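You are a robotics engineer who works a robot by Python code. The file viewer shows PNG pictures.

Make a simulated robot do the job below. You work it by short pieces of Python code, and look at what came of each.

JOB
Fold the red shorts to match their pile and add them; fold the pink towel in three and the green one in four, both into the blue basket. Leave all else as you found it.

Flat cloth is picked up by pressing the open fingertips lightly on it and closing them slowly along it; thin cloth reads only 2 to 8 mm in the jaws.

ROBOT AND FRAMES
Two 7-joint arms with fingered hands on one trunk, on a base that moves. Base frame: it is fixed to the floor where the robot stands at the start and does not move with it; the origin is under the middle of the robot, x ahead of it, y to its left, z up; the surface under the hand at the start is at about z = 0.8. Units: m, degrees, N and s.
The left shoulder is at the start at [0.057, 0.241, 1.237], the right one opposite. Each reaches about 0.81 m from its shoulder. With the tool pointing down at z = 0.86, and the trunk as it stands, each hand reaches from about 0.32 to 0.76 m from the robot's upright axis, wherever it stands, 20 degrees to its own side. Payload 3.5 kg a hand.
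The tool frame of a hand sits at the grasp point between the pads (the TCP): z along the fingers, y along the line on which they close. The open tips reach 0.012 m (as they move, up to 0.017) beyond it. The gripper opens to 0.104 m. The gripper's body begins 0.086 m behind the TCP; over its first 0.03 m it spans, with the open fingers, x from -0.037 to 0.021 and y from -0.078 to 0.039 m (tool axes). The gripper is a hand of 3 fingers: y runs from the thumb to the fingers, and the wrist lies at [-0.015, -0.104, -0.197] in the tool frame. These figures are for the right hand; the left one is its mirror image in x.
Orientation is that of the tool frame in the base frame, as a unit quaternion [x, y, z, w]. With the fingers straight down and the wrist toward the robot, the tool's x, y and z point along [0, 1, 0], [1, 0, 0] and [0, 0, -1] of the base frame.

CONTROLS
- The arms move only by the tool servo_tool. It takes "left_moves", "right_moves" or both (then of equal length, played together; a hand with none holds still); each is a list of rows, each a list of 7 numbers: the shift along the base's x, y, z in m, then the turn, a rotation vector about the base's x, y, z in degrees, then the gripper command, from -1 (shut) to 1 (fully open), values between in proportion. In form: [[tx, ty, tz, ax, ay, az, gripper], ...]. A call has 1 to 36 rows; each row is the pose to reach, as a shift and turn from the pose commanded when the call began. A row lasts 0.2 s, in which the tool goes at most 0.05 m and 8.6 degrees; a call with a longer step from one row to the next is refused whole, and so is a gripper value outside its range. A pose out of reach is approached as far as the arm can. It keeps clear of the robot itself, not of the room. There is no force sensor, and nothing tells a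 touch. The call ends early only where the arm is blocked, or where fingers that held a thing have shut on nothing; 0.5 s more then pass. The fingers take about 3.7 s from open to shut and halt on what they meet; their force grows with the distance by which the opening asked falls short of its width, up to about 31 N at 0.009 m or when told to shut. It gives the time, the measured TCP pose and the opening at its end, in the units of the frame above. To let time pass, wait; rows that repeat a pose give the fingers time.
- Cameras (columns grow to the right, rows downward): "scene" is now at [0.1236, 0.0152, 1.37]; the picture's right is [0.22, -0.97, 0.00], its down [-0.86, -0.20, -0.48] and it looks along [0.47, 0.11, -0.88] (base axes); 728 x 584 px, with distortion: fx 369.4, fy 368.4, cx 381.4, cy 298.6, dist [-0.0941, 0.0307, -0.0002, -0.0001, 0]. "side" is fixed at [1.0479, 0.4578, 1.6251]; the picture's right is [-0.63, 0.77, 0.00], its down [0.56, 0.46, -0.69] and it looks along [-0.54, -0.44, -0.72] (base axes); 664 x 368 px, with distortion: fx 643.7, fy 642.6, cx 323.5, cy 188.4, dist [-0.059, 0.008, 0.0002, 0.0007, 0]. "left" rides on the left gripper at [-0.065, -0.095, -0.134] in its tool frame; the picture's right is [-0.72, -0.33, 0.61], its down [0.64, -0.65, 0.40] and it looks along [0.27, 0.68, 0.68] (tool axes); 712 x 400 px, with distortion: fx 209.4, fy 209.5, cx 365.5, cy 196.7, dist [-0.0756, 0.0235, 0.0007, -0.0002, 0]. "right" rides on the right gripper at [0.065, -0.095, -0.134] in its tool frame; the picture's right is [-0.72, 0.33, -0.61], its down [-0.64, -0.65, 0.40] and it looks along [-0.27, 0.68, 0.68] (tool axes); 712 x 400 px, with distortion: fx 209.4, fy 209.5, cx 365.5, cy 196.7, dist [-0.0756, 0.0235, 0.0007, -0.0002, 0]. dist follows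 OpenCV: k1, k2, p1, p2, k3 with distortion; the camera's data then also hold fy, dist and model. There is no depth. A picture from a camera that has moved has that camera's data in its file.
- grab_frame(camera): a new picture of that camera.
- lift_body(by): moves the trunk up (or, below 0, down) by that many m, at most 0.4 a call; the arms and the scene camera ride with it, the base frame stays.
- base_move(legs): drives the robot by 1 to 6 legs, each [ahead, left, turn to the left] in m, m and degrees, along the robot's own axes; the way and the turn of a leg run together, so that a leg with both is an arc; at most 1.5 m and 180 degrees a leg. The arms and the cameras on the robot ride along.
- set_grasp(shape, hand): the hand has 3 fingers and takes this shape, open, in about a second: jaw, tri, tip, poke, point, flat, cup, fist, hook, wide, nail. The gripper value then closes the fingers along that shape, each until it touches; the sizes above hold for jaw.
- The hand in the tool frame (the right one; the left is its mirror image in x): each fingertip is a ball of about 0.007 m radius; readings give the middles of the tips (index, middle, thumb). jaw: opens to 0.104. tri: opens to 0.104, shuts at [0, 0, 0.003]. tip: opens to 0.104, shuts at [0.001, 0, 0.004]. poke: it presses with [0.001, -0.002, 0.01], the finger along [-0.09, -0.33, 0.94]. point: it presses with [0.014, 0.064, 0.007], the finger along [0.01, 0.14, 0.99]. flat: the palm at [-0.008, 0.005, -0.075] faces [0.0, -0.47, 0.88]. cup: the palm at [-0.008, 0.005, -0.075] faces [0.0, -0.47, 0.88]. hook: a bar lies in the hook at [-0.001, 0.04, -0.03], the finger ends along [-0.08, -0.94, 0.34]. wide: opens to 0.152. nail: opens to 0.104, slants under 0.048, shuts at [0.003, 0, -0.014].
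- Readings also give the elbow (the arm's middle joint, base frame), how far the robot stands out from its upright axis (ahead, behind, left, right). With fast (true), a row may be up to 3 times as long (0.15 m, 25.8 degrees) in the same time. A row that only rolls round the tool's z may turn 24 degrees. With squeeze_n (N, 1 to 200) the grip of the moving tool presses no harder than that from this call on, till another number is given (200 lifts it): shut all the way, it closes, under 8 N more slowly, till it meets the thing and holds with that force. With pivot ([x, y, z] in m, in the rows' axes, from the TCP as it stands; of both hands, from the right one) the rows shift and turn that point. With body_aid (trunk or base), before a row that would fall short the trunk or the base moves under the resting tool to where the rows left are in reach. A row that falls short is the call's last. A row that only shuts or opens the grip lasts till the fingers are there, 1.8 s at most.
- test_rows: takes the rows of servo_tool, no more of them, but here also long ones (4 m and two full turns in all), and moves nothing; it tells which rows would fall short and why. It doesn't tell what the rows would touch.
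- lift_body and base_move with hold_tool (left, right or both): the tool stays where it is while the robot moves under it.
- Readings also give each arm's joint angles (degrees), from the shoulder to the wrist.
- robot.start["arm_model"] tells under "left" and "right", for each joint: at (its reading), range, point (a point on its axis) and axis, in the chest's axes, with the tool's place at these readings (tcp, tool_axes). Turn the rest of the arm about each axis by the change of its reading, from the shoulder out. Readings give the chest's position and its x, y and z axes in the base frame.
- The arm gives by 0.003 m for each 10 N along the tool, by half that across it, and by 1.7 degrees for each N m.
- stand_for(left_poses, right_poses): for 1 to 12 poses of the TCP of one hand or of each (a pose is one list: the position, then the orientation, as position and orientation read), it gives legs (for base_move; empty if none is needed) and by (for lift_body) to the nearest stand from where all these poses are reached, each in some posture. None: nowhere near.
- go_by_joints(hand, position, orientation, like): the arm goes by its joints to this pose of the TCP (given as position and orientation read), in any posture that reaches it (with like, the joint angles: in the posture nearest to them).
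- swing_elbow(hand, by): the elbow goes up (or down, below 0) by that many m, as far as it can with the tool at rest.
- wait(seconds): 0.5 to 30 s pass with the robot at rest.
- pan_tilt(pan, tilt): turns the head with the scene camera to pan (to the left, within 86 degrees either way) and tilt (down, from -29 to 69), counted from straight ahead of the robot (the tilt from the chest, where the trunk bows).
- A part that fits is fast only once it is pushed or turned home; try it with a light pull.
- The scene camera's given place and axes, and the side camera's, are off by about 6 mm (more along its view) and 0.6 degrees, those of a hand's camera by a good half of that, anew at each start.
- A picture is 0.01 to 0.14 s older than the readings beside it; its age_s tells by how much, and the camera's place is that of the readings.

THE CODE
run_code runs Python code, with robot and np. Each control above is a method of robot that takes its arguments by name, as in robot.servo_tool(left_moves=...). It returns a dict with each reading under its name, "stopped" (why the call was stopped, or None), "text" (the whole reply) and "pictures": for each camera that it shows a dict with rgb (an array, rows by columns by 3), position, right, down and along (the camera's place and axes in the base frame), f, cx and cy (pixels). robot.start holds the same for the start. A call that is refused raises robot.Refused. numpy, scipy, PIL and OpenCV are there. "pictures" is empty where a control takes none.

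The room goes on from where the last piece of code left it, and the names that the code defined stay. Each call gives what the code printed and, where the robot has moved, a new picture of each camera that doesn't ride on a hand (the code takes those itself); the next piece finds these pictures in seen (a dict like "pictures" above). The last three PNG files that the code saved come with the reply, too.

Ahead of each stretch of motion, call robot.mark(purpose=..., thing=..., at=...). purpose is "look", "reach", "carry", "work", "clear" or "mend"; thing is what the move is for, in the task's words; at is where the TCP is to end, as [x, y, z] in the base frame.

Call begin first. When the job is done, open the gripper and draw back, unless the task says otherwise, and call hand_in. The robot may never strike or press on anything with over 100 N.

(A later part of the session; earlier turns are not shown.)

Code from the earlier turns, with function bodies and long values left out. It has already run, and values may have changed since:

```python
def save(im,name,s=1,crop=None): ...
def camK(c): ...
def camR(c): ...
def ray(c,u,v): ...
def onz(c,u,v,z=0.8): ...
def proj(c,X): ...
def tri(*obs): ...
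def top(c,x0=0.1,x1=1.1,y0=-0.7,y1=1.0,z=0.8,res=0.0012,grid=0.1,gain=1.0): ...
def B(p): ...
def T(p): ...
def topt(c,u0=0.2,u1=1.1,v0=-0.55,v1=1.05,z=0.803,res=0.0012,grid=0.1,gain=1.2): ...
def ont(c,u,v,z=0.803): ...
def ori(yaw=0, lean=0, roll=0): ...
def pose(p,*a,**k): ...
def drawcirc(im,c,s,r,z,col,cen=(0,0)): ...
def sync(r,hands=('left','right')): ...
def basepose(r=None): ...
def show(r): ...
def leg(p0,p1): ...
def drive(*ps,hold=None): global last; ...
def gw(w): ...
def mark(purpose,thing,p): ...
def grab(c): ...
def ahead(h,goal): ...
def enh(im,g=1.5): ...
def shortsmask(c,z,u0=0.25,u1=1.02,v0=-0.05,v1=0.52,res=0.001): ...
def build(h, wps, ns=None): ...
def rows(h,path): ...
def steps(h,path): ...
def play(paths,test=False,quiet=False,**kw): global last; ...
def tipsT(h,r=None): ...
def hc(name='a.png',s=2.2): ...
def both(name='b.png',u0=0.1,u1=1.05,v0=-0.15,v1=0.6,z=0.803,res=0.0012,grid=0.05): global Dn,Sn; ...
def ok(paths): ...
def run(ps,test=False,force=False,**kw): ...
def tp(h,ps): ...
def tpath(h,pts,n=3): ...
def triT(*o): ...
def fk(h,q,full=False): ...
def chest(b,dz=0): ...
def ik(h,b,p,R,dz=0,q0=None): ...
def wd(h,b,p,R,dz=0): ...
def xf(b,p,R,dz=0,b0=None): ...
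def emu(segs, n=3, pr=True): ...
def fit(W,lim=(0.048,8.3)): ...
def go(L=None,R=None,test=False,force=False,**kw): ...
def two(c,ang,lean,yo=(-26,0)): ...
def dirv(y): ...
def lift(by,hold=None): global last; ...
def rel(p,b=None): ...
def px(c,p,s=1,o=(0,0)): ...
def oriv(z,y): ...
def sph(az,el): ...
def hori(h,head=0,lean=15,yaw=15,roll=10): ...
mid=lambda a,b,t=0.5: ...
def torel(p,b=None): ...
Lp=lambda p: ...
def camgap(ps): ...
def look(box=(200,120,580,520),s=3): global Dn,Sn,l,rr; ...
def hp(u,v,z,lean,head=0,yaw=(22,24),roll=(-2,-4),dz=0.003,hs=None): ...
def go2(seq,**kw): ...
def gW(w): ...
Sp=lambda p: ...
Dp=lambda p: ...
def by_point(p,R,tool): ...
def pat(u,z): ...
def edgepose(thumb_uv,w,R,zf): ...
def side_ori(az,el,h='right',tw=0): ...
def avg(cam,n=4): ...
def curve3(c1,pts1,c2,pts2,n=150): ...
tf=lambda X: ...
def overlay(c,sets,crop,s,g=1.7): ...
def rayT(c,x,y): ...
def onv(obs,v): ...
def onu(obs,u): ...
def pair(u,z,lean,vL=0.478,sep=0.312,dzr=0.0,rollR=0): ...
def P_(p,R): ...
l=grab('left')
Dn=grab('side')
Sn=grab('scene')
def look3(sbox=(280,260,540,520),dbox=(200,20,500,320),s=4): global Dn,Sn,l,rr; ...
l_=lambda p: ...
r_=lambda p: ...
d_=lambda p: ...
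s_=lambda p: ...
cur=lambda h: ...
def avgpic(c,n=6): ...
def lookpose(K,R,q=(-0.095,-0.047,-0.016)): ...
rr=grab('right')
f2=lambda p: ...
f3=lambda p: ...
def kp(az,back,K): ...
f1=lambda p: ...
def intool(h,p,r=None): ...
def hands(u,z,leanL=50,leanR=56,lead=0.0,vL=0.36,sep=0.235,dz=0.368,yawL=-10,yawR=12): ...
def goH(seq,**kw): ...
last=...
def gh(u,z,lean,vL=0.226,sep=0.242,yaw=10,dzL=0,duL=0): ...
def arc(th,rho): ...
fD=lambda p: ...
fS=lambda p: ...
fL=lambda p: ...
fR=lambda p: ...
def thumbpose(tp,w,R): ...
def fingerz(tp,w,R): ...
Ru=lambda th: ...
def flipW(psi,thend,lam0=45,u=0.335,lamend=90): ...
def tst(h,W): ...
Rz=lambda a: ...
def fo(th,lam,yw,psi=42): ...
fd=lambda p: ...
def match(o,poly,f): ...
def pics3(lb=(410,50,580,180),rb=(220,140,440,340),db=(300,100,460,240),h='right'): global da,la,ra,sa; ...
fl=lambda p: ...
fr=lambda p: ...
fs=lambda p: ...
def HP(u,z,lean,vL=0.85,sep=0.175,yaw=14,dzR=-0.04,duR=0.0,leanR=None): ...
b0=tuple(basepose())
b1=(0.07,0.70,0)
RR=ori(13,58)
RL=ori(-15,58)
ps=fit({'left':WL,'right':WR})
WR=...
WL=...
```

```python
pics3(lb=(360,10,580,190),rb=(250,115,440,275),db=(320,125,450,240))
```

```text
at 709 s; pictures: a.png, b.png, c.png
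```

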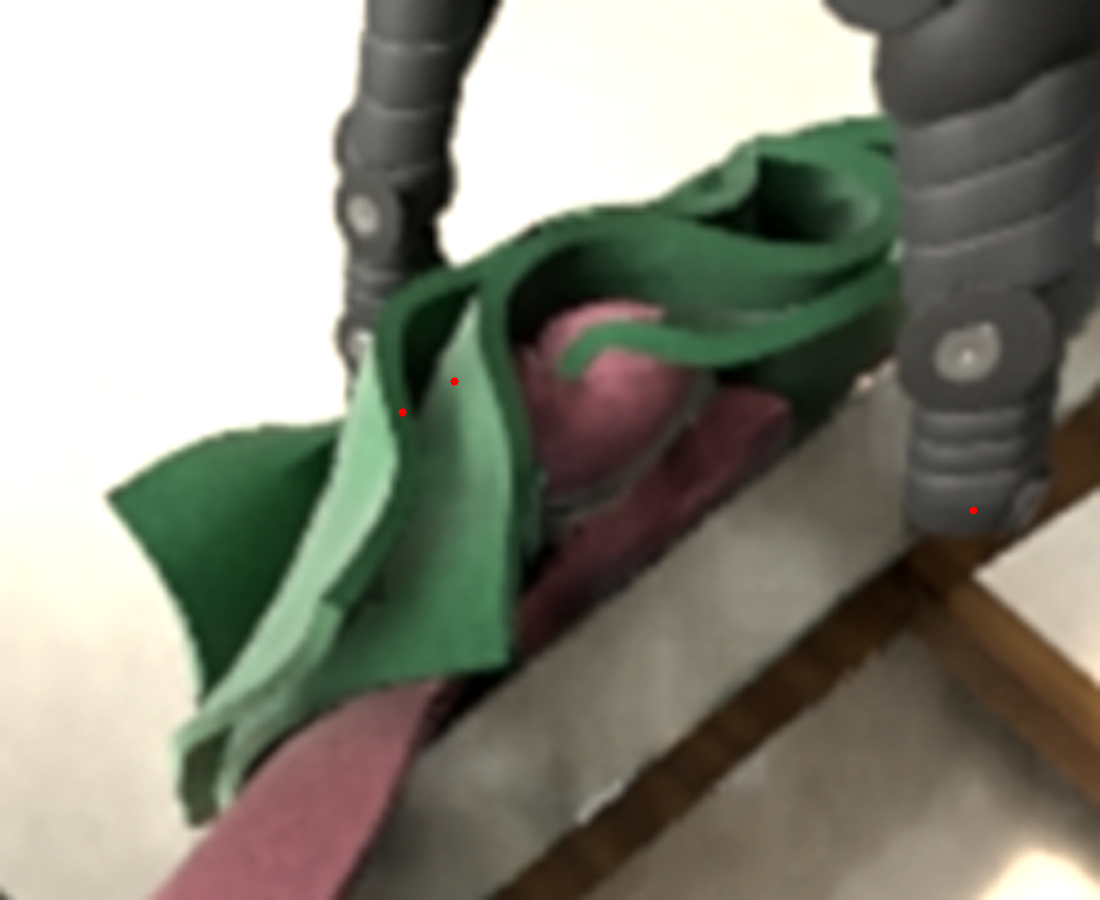

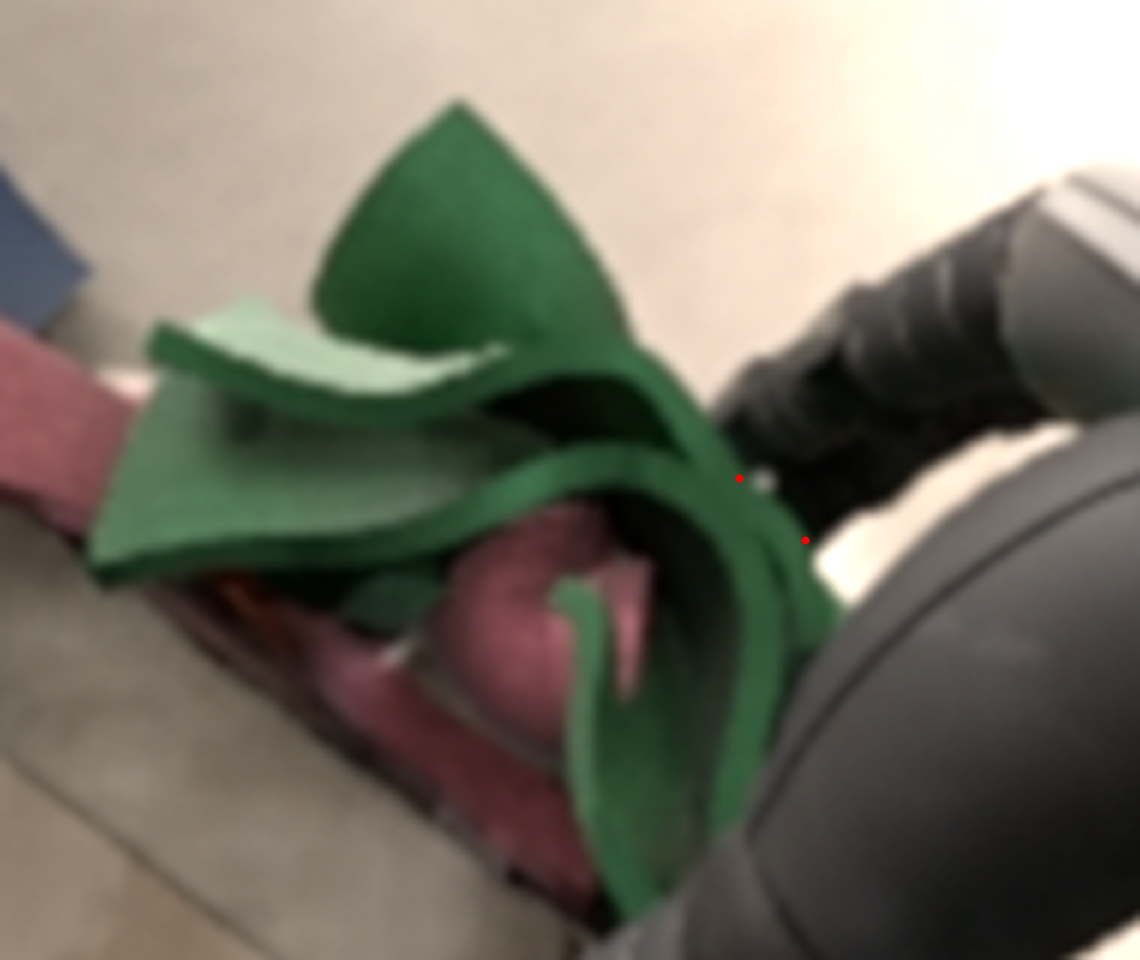

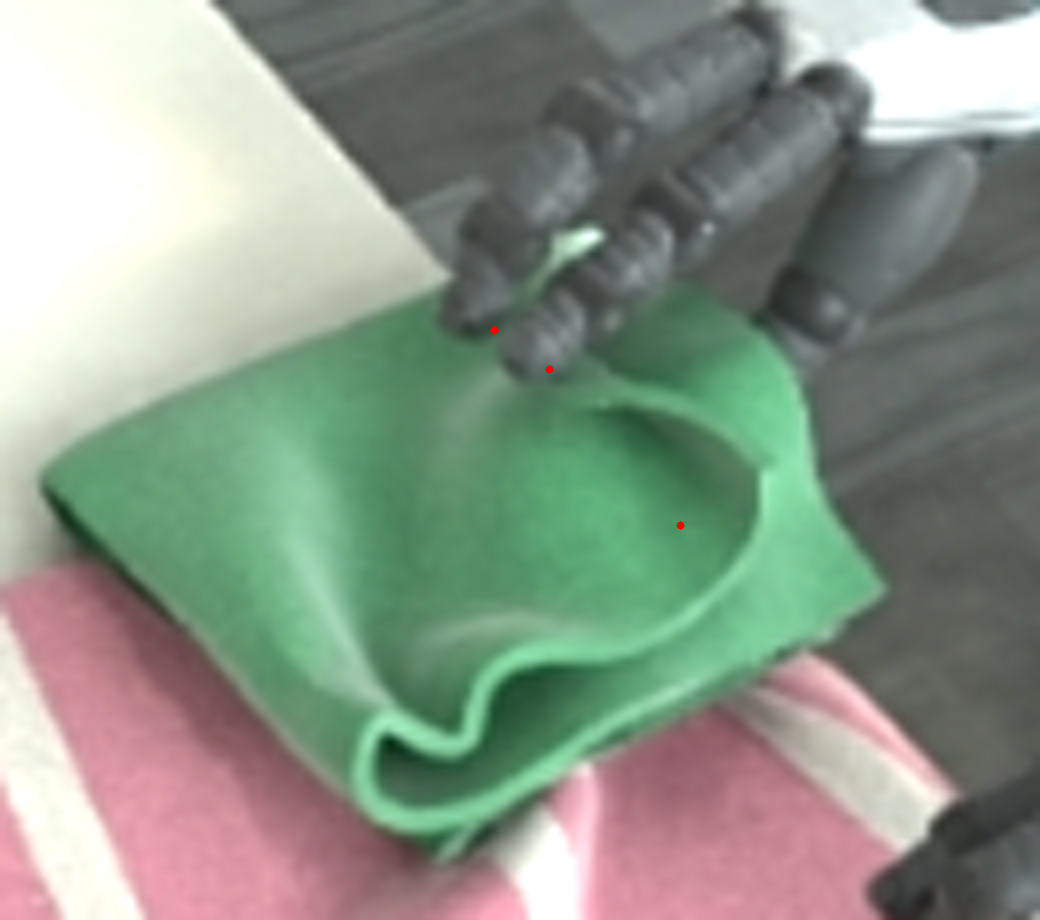

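```python
WR=[(thumbpose((0.276,0.177,0.790),0.092,RR),None,None,3),(thumbpose((0.276,0.177,0.799),0.092,RR),None,None,2),(thumbpose((0.276,0.177,0.804),0.092,RR),None,None,3)]
WL=[(thumbpose((0.275,0.352,0.760),0.072,RL),None,gw(0.072),3),(thumbpose((0.265,0.354,0.778),0.062,RL),None,gw(0.062),2),(thumbpose((0.262,0.355,0.802),0.048,RL),None,gw(0.048),3)]
go(L=WL,R=WR)
print(tipsT('left'),tipsT('right'))
look3(sbox=(270,330,520,560),dbox=(300,100,540,320),s=4)
```

```text
t 711.4 stopped None base [-0.124  0.229 -0.3  ] chest [-0.09   0.23   1.248]
  left [0.2756 0.3515 0.8284] w 0.0428 q [-22.0, 1.5, -9.8, 97.7, -13.6, 24.9, 9.4] elb [-0.18  0.47  0.97]
  right [0.3019 0.183  0.849 ] w 0.0925 q [3.8, 21.1, -56.6, 95.4, -99.9, -46.5, 113.7] elb [-0.06 -0.1   0.96]
[[0.29112759 0.34032571 0.84891581]
 [0.29650002 0.35658474 0.85024288]
 [0.26339354 0.35370344 0.80629576]] [[0.33126395 0.1946618  0.8915457 ]
 [0.33509124 0.17891906 0.8913268 ]
 [0.27667093 0.17647659 0.80219744]]
at 712 s; pictures: scene, side, b.png, a.png, c.png
```

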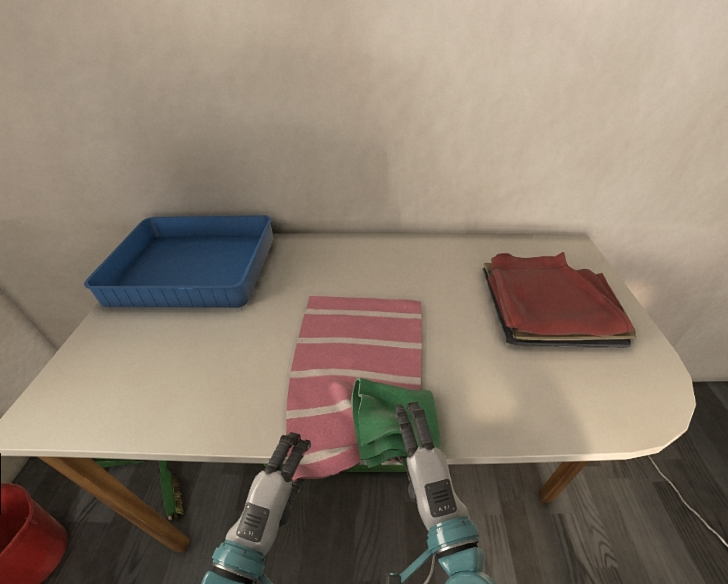

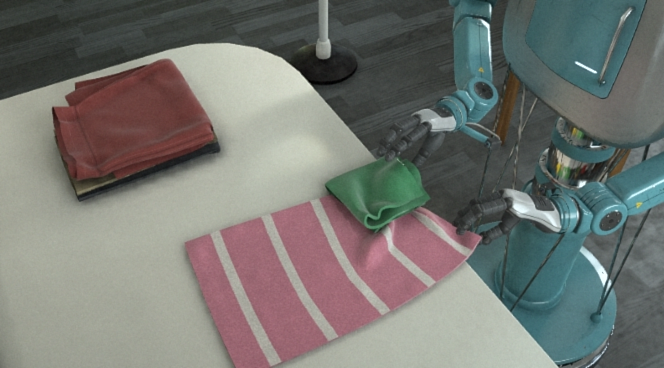

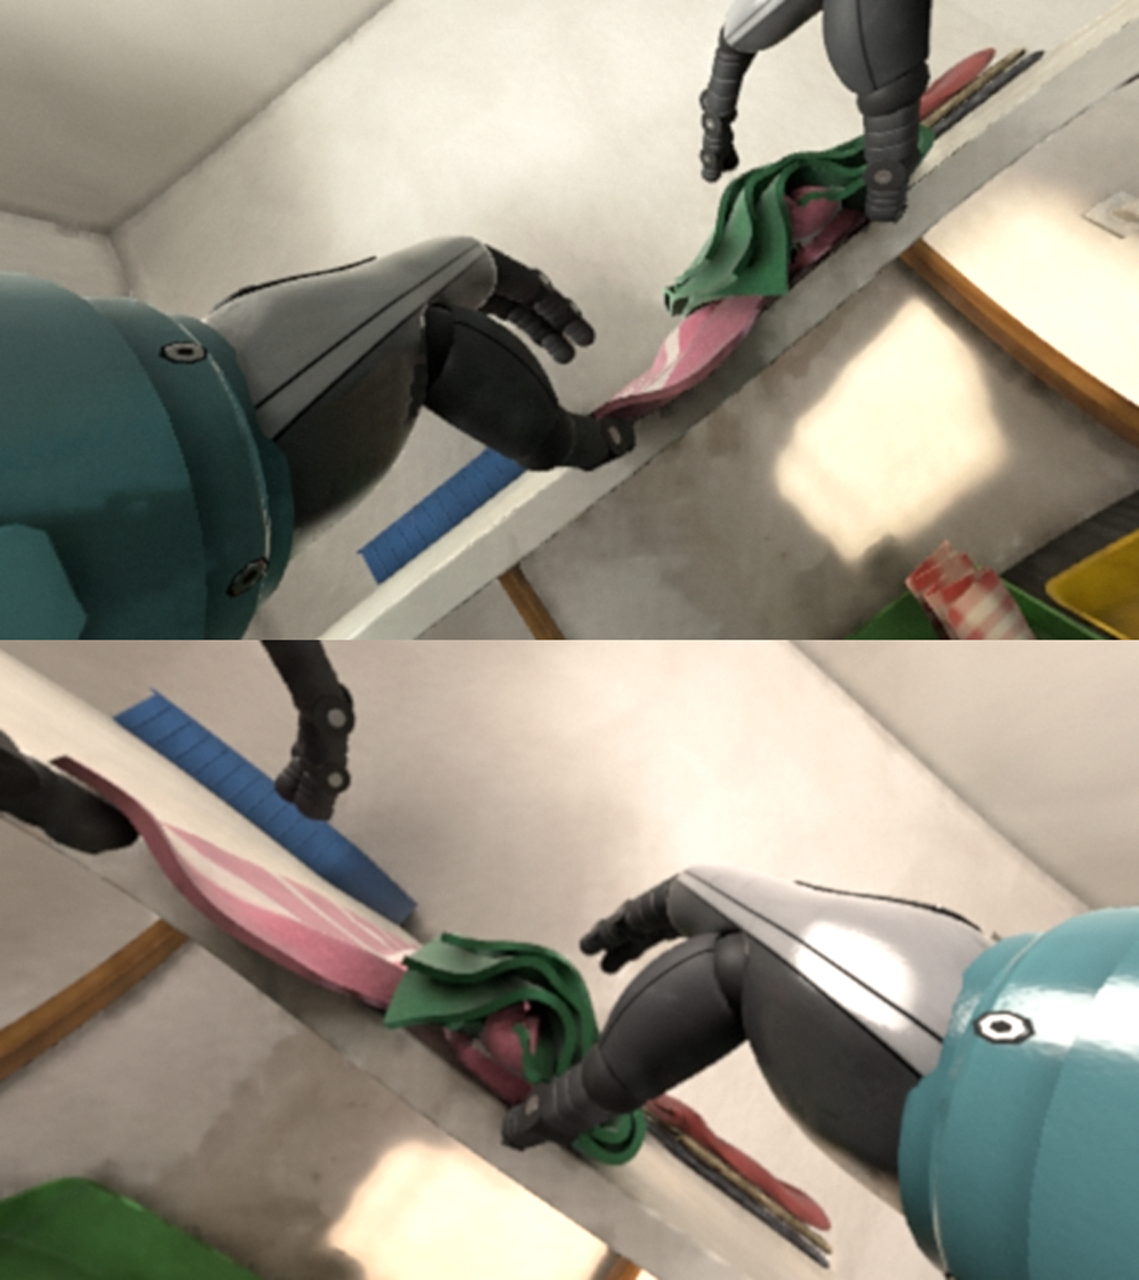

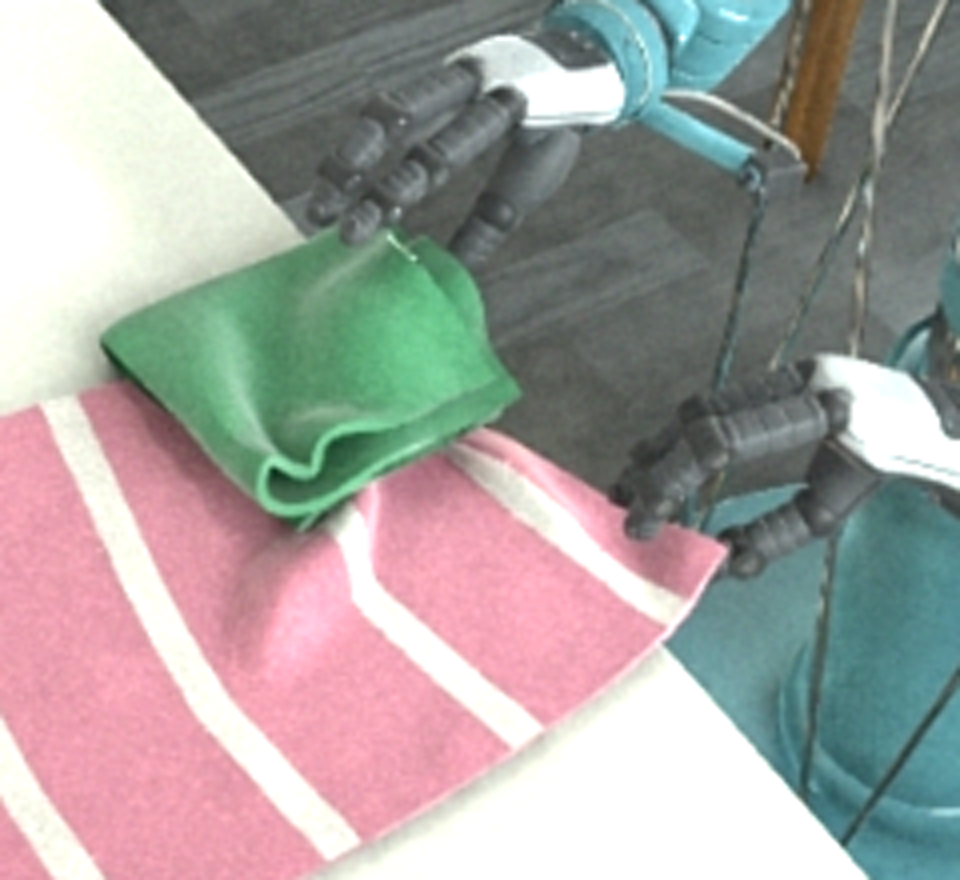

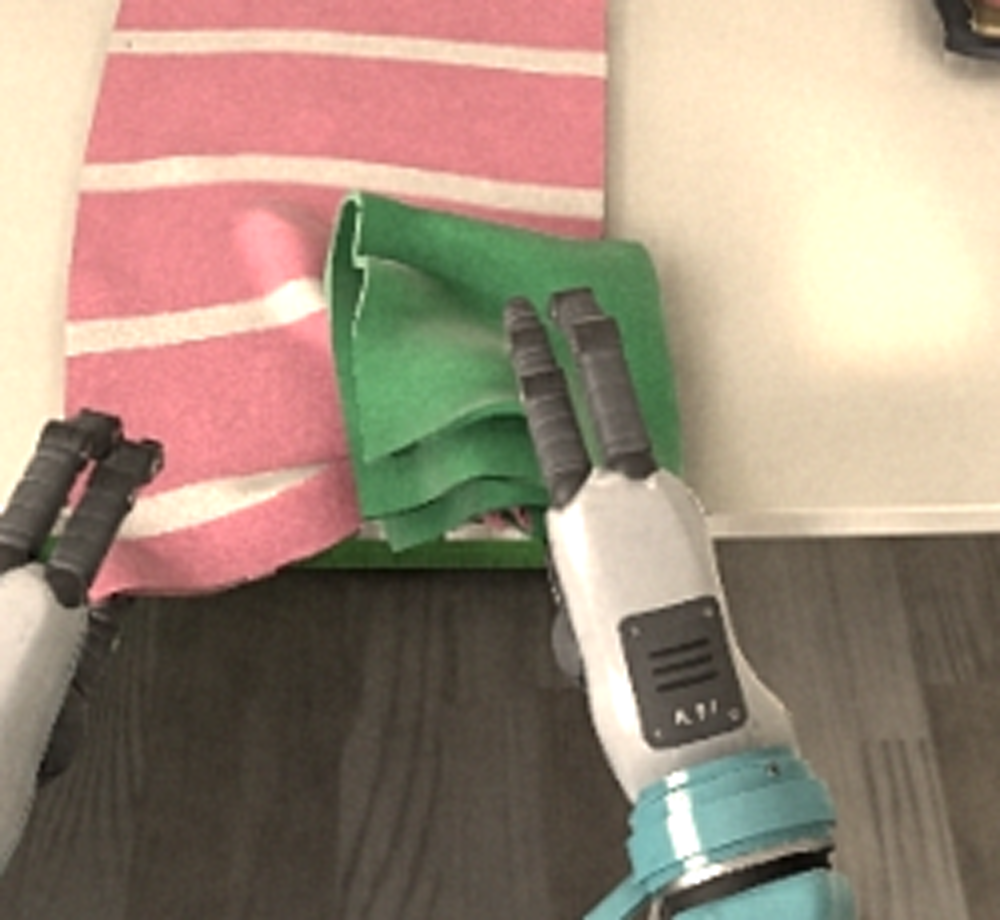

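```python
Ra=ori(13,43); Rb=ori(13,36); Rl=ori(-15,48)
WR=[(thumbpose((0.277,0.177,0.808),0.062,Ra),Ra,gw(0.062),6),(thumbpose((0.282,0.177,0.813),0.028,Rb),Rb,gw(0.028),6),(thumbpose((0.285,0.177,0.817),0.006,Rb),None,gw(0.006),4),(None,None,-1,2)]
WL=[(thumbpose((0.265,0.355,0.809),0.03,ori(-15,53)),ori(-15,53),gw(0.03),6),(thumbpose((0.267,0.355,0.813),0.015,Rl),Rl,gw(0.015),6),(thumbpose((0.268,0.355,0.815),0.004,Rl),None,gw(0.004),4),(None,None,-1,2)]
mark('reach','green towel and pink towel',WR[2][0])
go(L=WL,R=WR)
print(tipsT('left'),tipsT('right'))
look3(sbox=(270,330,520,560),dbox=(300,100,540,320),s=4)
```

```text
t 716.2 stopped None base [-0.124  0.229 -0.3  ] chest [-0.09   0.23   1.248]
  left [0.2725 0.3534 0.8226] w 0.0041 q [-23.3, 4.3, -12.1, 105.8, -13.6, 8.2, 11.4] elb [-0.19  0.49  0.97]
  right [0.2924 0.1779 0.8249] w 0.0098 q [1.7, 21.0, -50.7, 107.7, -55.7, -42.2, 72.3] elb [-0.07 -0.1   0.96]
[[0.27819584 0.34558215 0.82627208]
 [0.28034305 0.36178294 0.8257299 ]
 [0.27089492 0.35665754 0.82133524]] [[0.30309224 0.18644604 0.82882153]
 [0.30557491 0.17121718 0.82775943]
 [0.28476048 0.17642916 0.81667004]]
at 717 s; pictures: scene, side, b.png, a.png, c.png
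```

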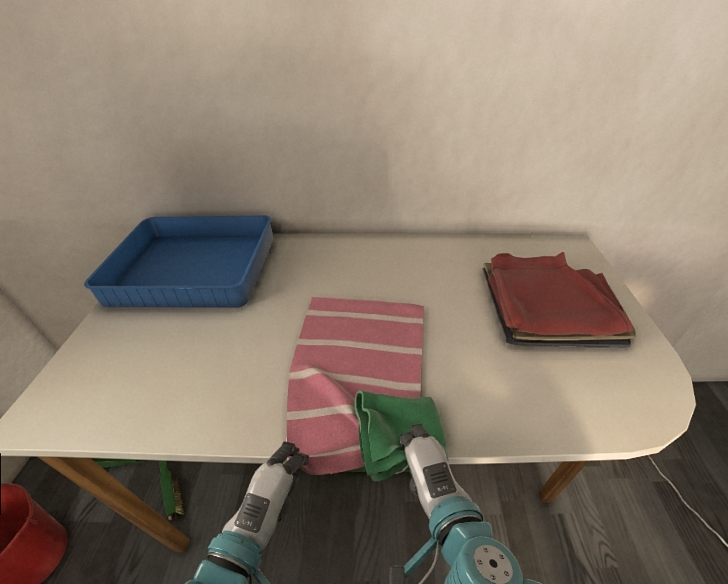

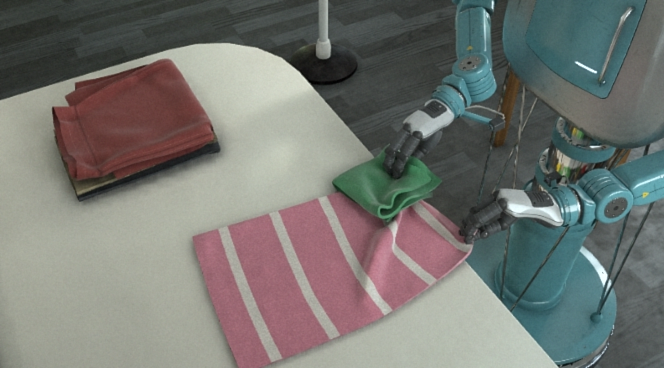

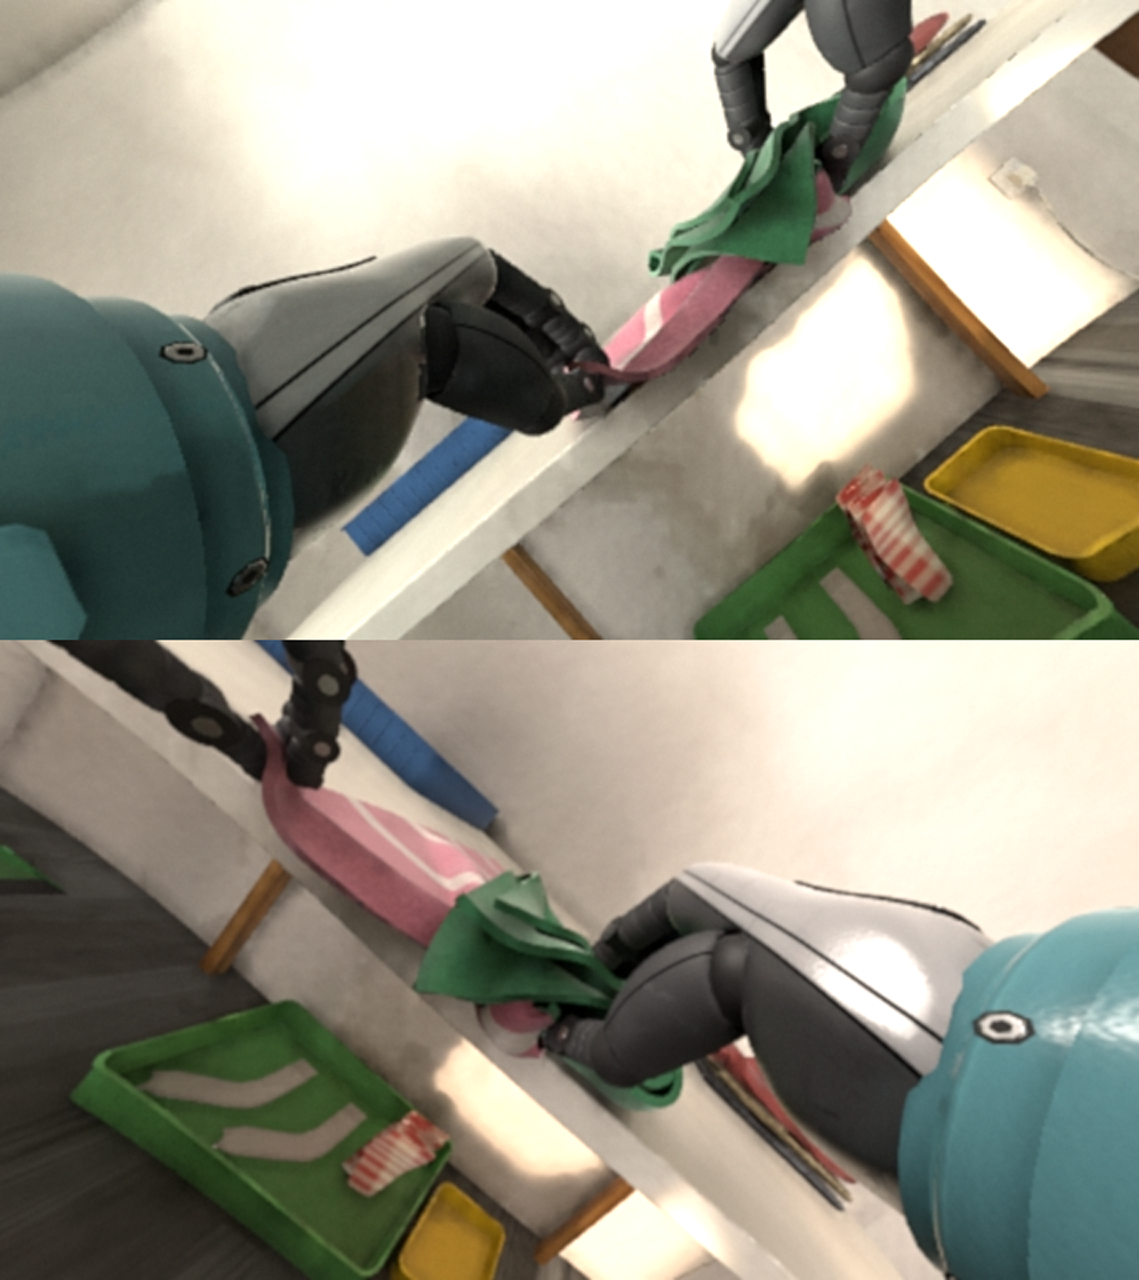

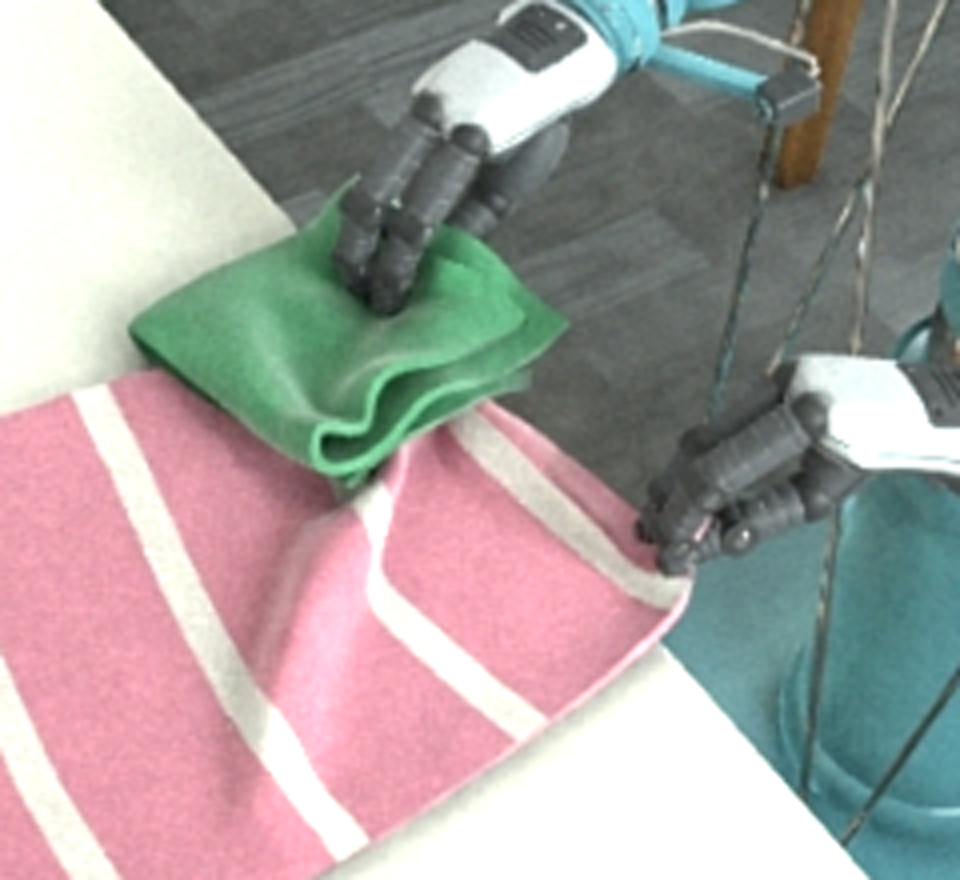

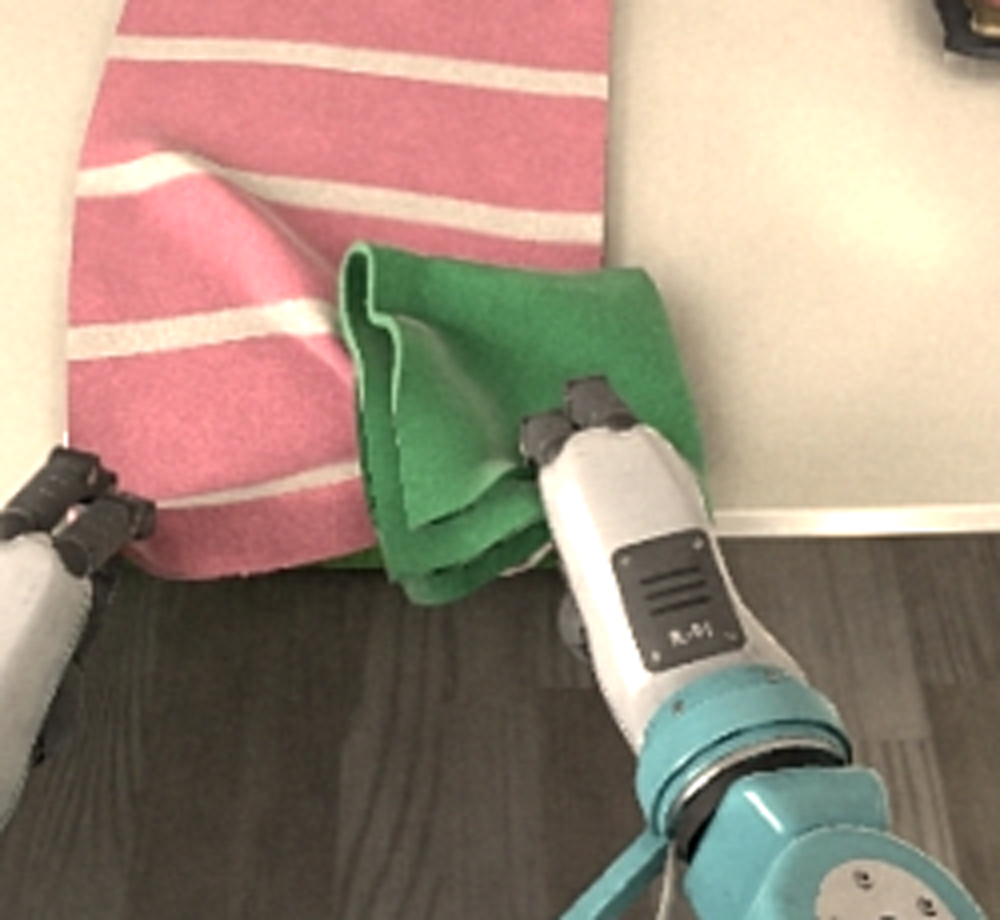

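```python
sa=avgpic('scene')
print('far L',ont(sa,312,298), 'far R',ont(sa,424.5,305))
def HP(u,z,lean,vL=0.85,sep=0.18,yaw=14,dzR=-0.025,duR=0.0,leanR=None):
    return {'left':(np.array([u,vL,z]),ori(-yaw,lean)),'right':(np.array([u+duR,vL-sep,z+dzR]),ori(yaw,lean if leanR is None else leanR))}
seq=[(HP(0.295,0.90,40,vL=0.355,sep=0.177,dzR=-0.008,duR=0.015,leanR=32),4),(HP(0.38,1.06,35,vL=0.358,dzR=-0.02,duR=0.005,leanR=30),6),(HP(0.49,1.22,38,vL=0.36,leanR=34),6),(HP(0.55,1.34,42,vL=0.362,leanR=38),6)]
if goH(seq,test=True):
    mark('carry','pink towel and green towel',seq[-1][0]['right'][0])
    goH(seq)
    look3(sbox=(200,0,560,400),dbox=(150,0,664,368),s=2.3)
```

```text
far L [0.68953214 0.39503372 0.803     ] far R [0.66273269 0.12194296 0.803     ]
{'left': (np.float64(0.0345), np.float64(2.02)), 'right': (np.float64(0.0332), np.float64(1.03))} every row is in reach
t 721.6 stopped None base [-0.124  0.229 -0.3  ] chest [-0.089  0.23   1.249]
  left [0.5505 0.3616 1.3399] w 0.0013 q [79.1, 13.3, -23.2, 88.9, 23.4, -74.3, 16.8] elb [0.22 0.53 1.19]
  right [0.5503 0.1812 1.3147] w 0.008 q [85.1, 9.0, -39.2, 82.7, 21.6, -73.0, 31.3] elb [ 0.23 -0.04  1.22]
at 724 s; pictures: scene, side, b.png, a.png, c.png
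```

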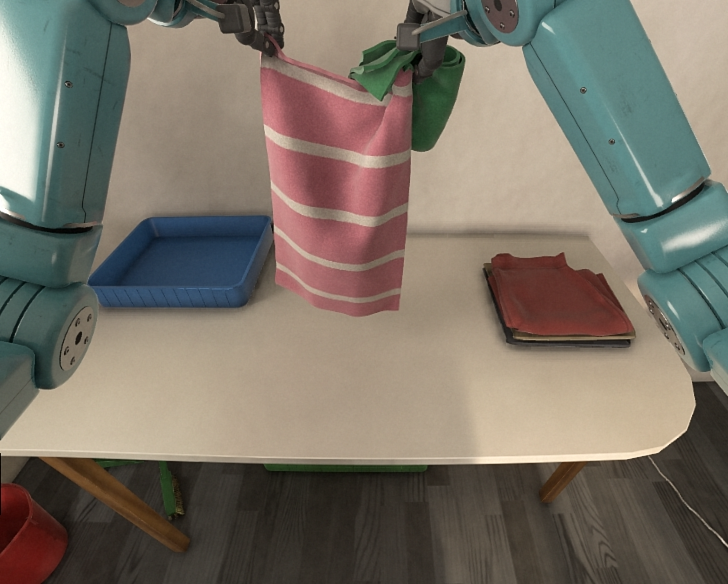

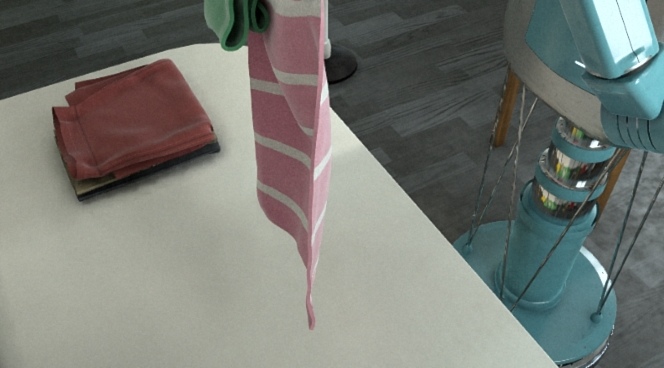

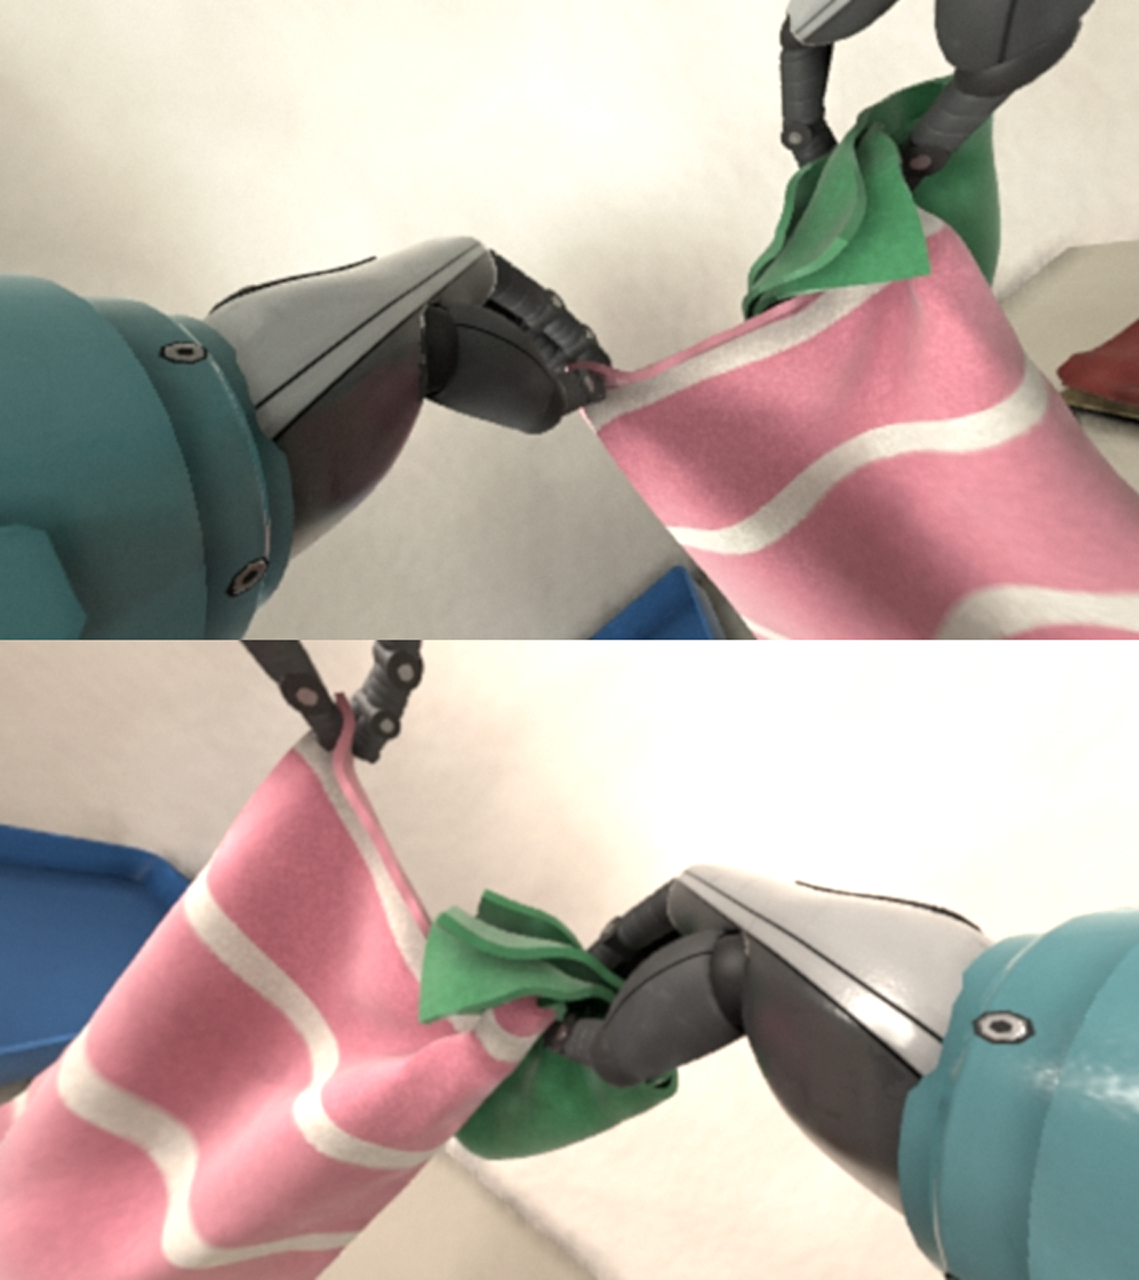

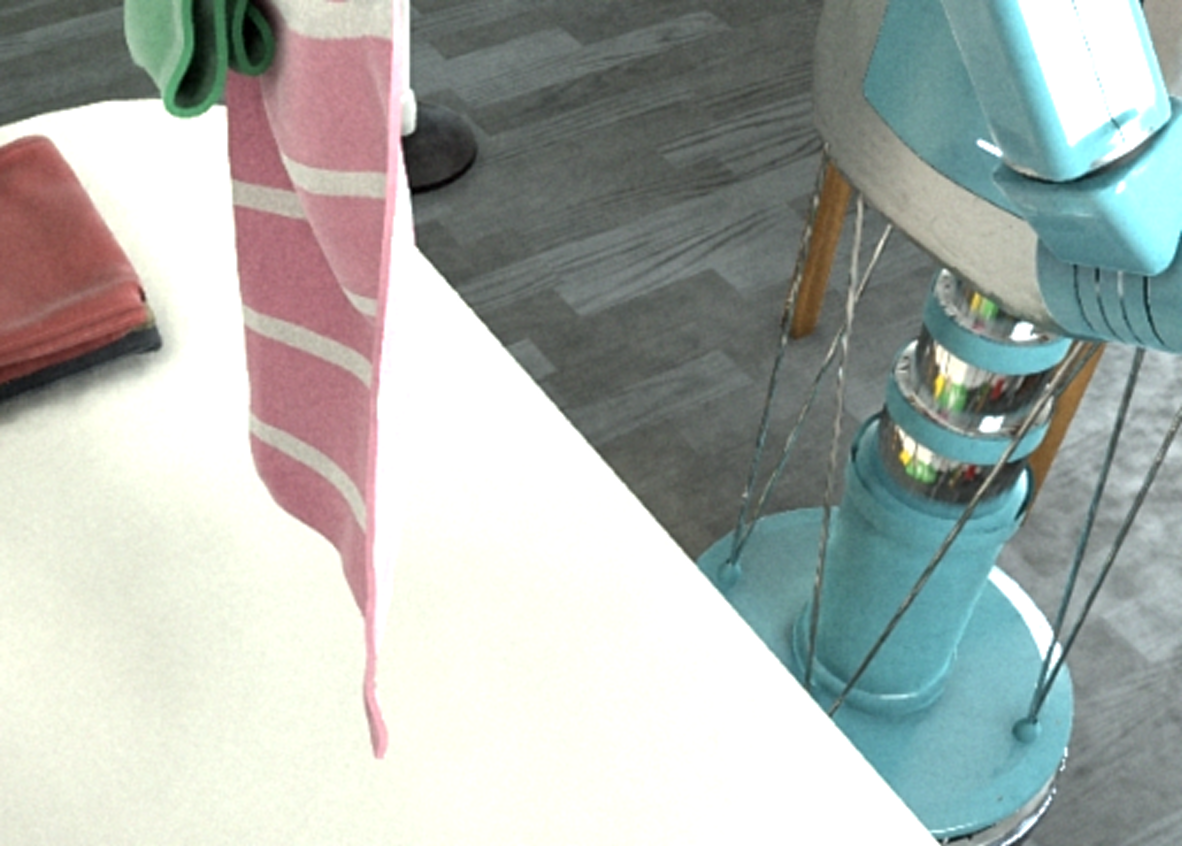

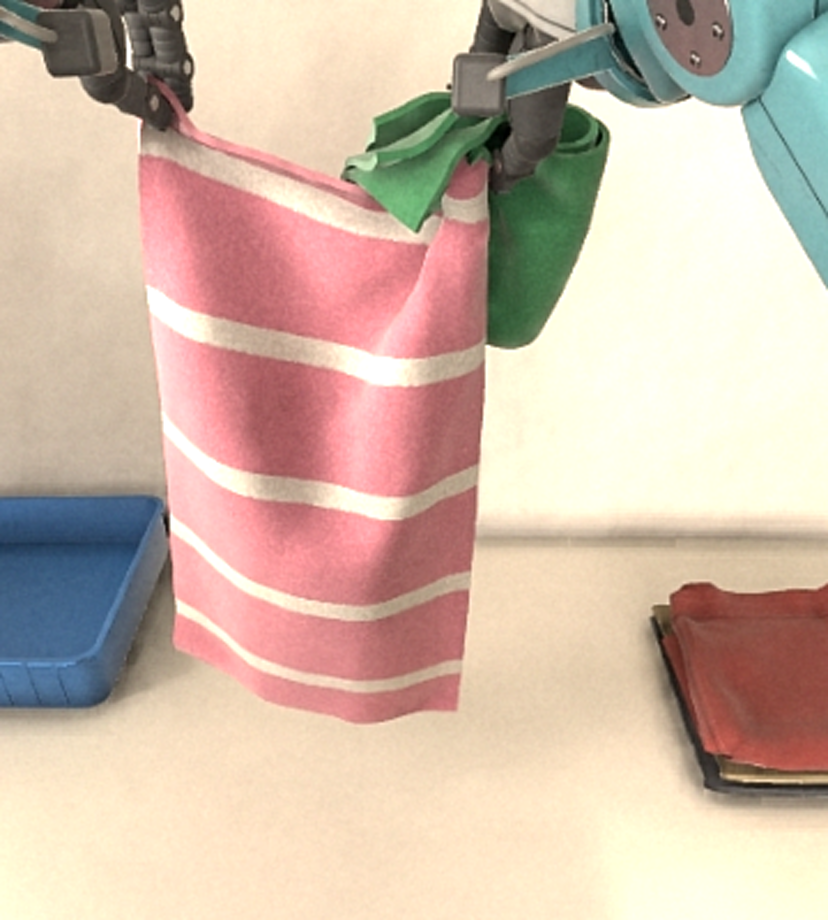

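```python
fs=lambda p:px(Sn,p,2.3,(200,0)); fd=lambda p:px(Dn,p,2.3,(150,0)); fl=lambda p:px(l,p,1.6); fr=lambda p:px(rr,(p[0],p[1]-640),1.6)
print('hemL',triT(fs((175,647)),fd((380,755))))
print('hemR',triT(fs((458,711)),fd((256,468))))
print('s1R',triT(fs((462,665)),fd((250,425))))
print('s2R',triT(fs((469,580)),fd((243,315))))
print('s3R',triT(fs((476,476)),fd((233,192)),fr((355,1238))))
print('s4R',triT(fs((483,360)),fr((425,1158)),fl((1040,378))))
print('s5R',triT(fs((487,208)),fr((525,1050)),fl((935,222))))
print('s5L',triT(fs((140,140)),fr((298,742)),fl((590,420))))
print('s4L',triT(fs((148,297)),fr((195,887)),fl((672,535))))
print('s3L',triT(fs((165,425)),fr((70,1058))))
left_edge=[(400,0),(390,180),(378,330),(372,500),(370,690),(380,755)]
for p in [(176,605),(172,525),(165,425)]: print('left edge',match(fs(p),left_edge,fd))
print('green bottom L',triT(fd((190,112)),fl((750,305))))
print('green bottom R',triT(fs((520,345)),fr((500,1155))))
```

```text
hemL (array([0.6016, 0.4407, 0.9309]), array([0.0016, 0.0016]))
hemR (array([0.5595, 0.1877, 0.8934]), array([0.0041, 0.0041]))
s1R (array([0.5633, 0.1882, 0.9404]), array([0.0006, 0.0006]))
s2R (array([0.5592, 0.1857, 1.0309]), array([0.0012, 0.0012]))
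s3R (array([0.5536, 0.1841, 1.1193]), array([0.0027, 0.0044, 0.0059]))
s4R (array([0.5312, 0.1917, 1.2057]), array([0.0087, 0.0034, 0.0119]))
s5R (array([0.5231, 0.1917, 1.2959]), array([0.0055, 0.0015, 0.0041]))
s5L (array([0.5369, 0.3741, 1.3288]), array([0.0047, 0.0055, 0.0007]))
s4L (array([0.5471, 0.3858, 1.2395]), array([0.009 , 0.0163, 0.0076]))
s3L (array([0.5055, 0.3589, 1.1708]), array([0.0256, 0.0256]))
left edge (array([0.604, 0.434, 0.974]), 0.0004)
left edge (array([0.596, 0.42 , 1.058]), 0.0009)
left edge (array([0.584, 0.405, 1.148]), 0.0006)
green bottom L (array([0.6129, 0.2652, 1.2692]), array([0.0253, 0.0253]))
green bottom R (array([0.5669, 0.157 , 1.2106]), array([0.0031, 0.0031]))
at 724 s; pictures: none, as the robot has not moved
```

```python
print([ (k,v) for k,v in last.items() if 'out' in k or 'ahead' in k])
mark('carry','pink towel and green towel',(0.745,0.645,1.345))
goH([(HP(0.55,1.345,42,vL=0.362,dzR=0.0,leanR=38),3)])
drive((0.065,0.69,0))
print([ (k,v) for k,v in last.items() if 'out' in k or 'ahead' in k])
sa=avgpic('scene'); la=grab('left'); ra=grab('right')
save(enh(sa['rgb'],1.5),'c.png',2.6,(170,0,590,400))
save(np.vstack([enh(la['rgb'],1.3),enh(ra['rgb'],1.3)]),'b.png',1.6)
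```

```text
[("left joints allow a turn about the tool's z of", [80.0, -110.0]), ("right joints allow a turn about the tool's z of", [90.0, -80.0]), ('stands out', [0.7, 0.24, 0.37, 0.34])]
t 726.5 stopped None base [-0.124  0.229 -0.3  ] chest [-0.09   0.23   1.249]
  left [0.5504 0.3622 1.3444] w 0.0013 q [79.8, 13.2, -23.1, 88.3, 23.5, -74.4, 16.6] elb [0.22 0.53 1.19]
  right [0.5504 0.1823 1.3445] w 0.008 q [89.4, 7.4, -38.1, 78.8, 23.2, -74.1, 29.6] elb [ 0.23 -0.03  1.24]
t 729.9 stopped None base [ 0.07   0.691 -0.2  ] chest [0.101 0.689 1.249]
  left [0.7404 0.8228 1.3446] w 0.0013 q [79.8, 13.2, -23.1, 88.3, 23.6, -74.4, 16.6] elb [0.41 0.99 1.19]
  right [0.7408 0.642  1.3442] w 0.008 q [89.2, 7.5, -38.1, 79.0, 23.2, -74.1, 29.7] elb [0.42 0.43 1.24]
[('stands out', [0.7, 0.24, 0.36, 0.33])]
at 735 s; pictures: scene, side, c.png, b.png
```

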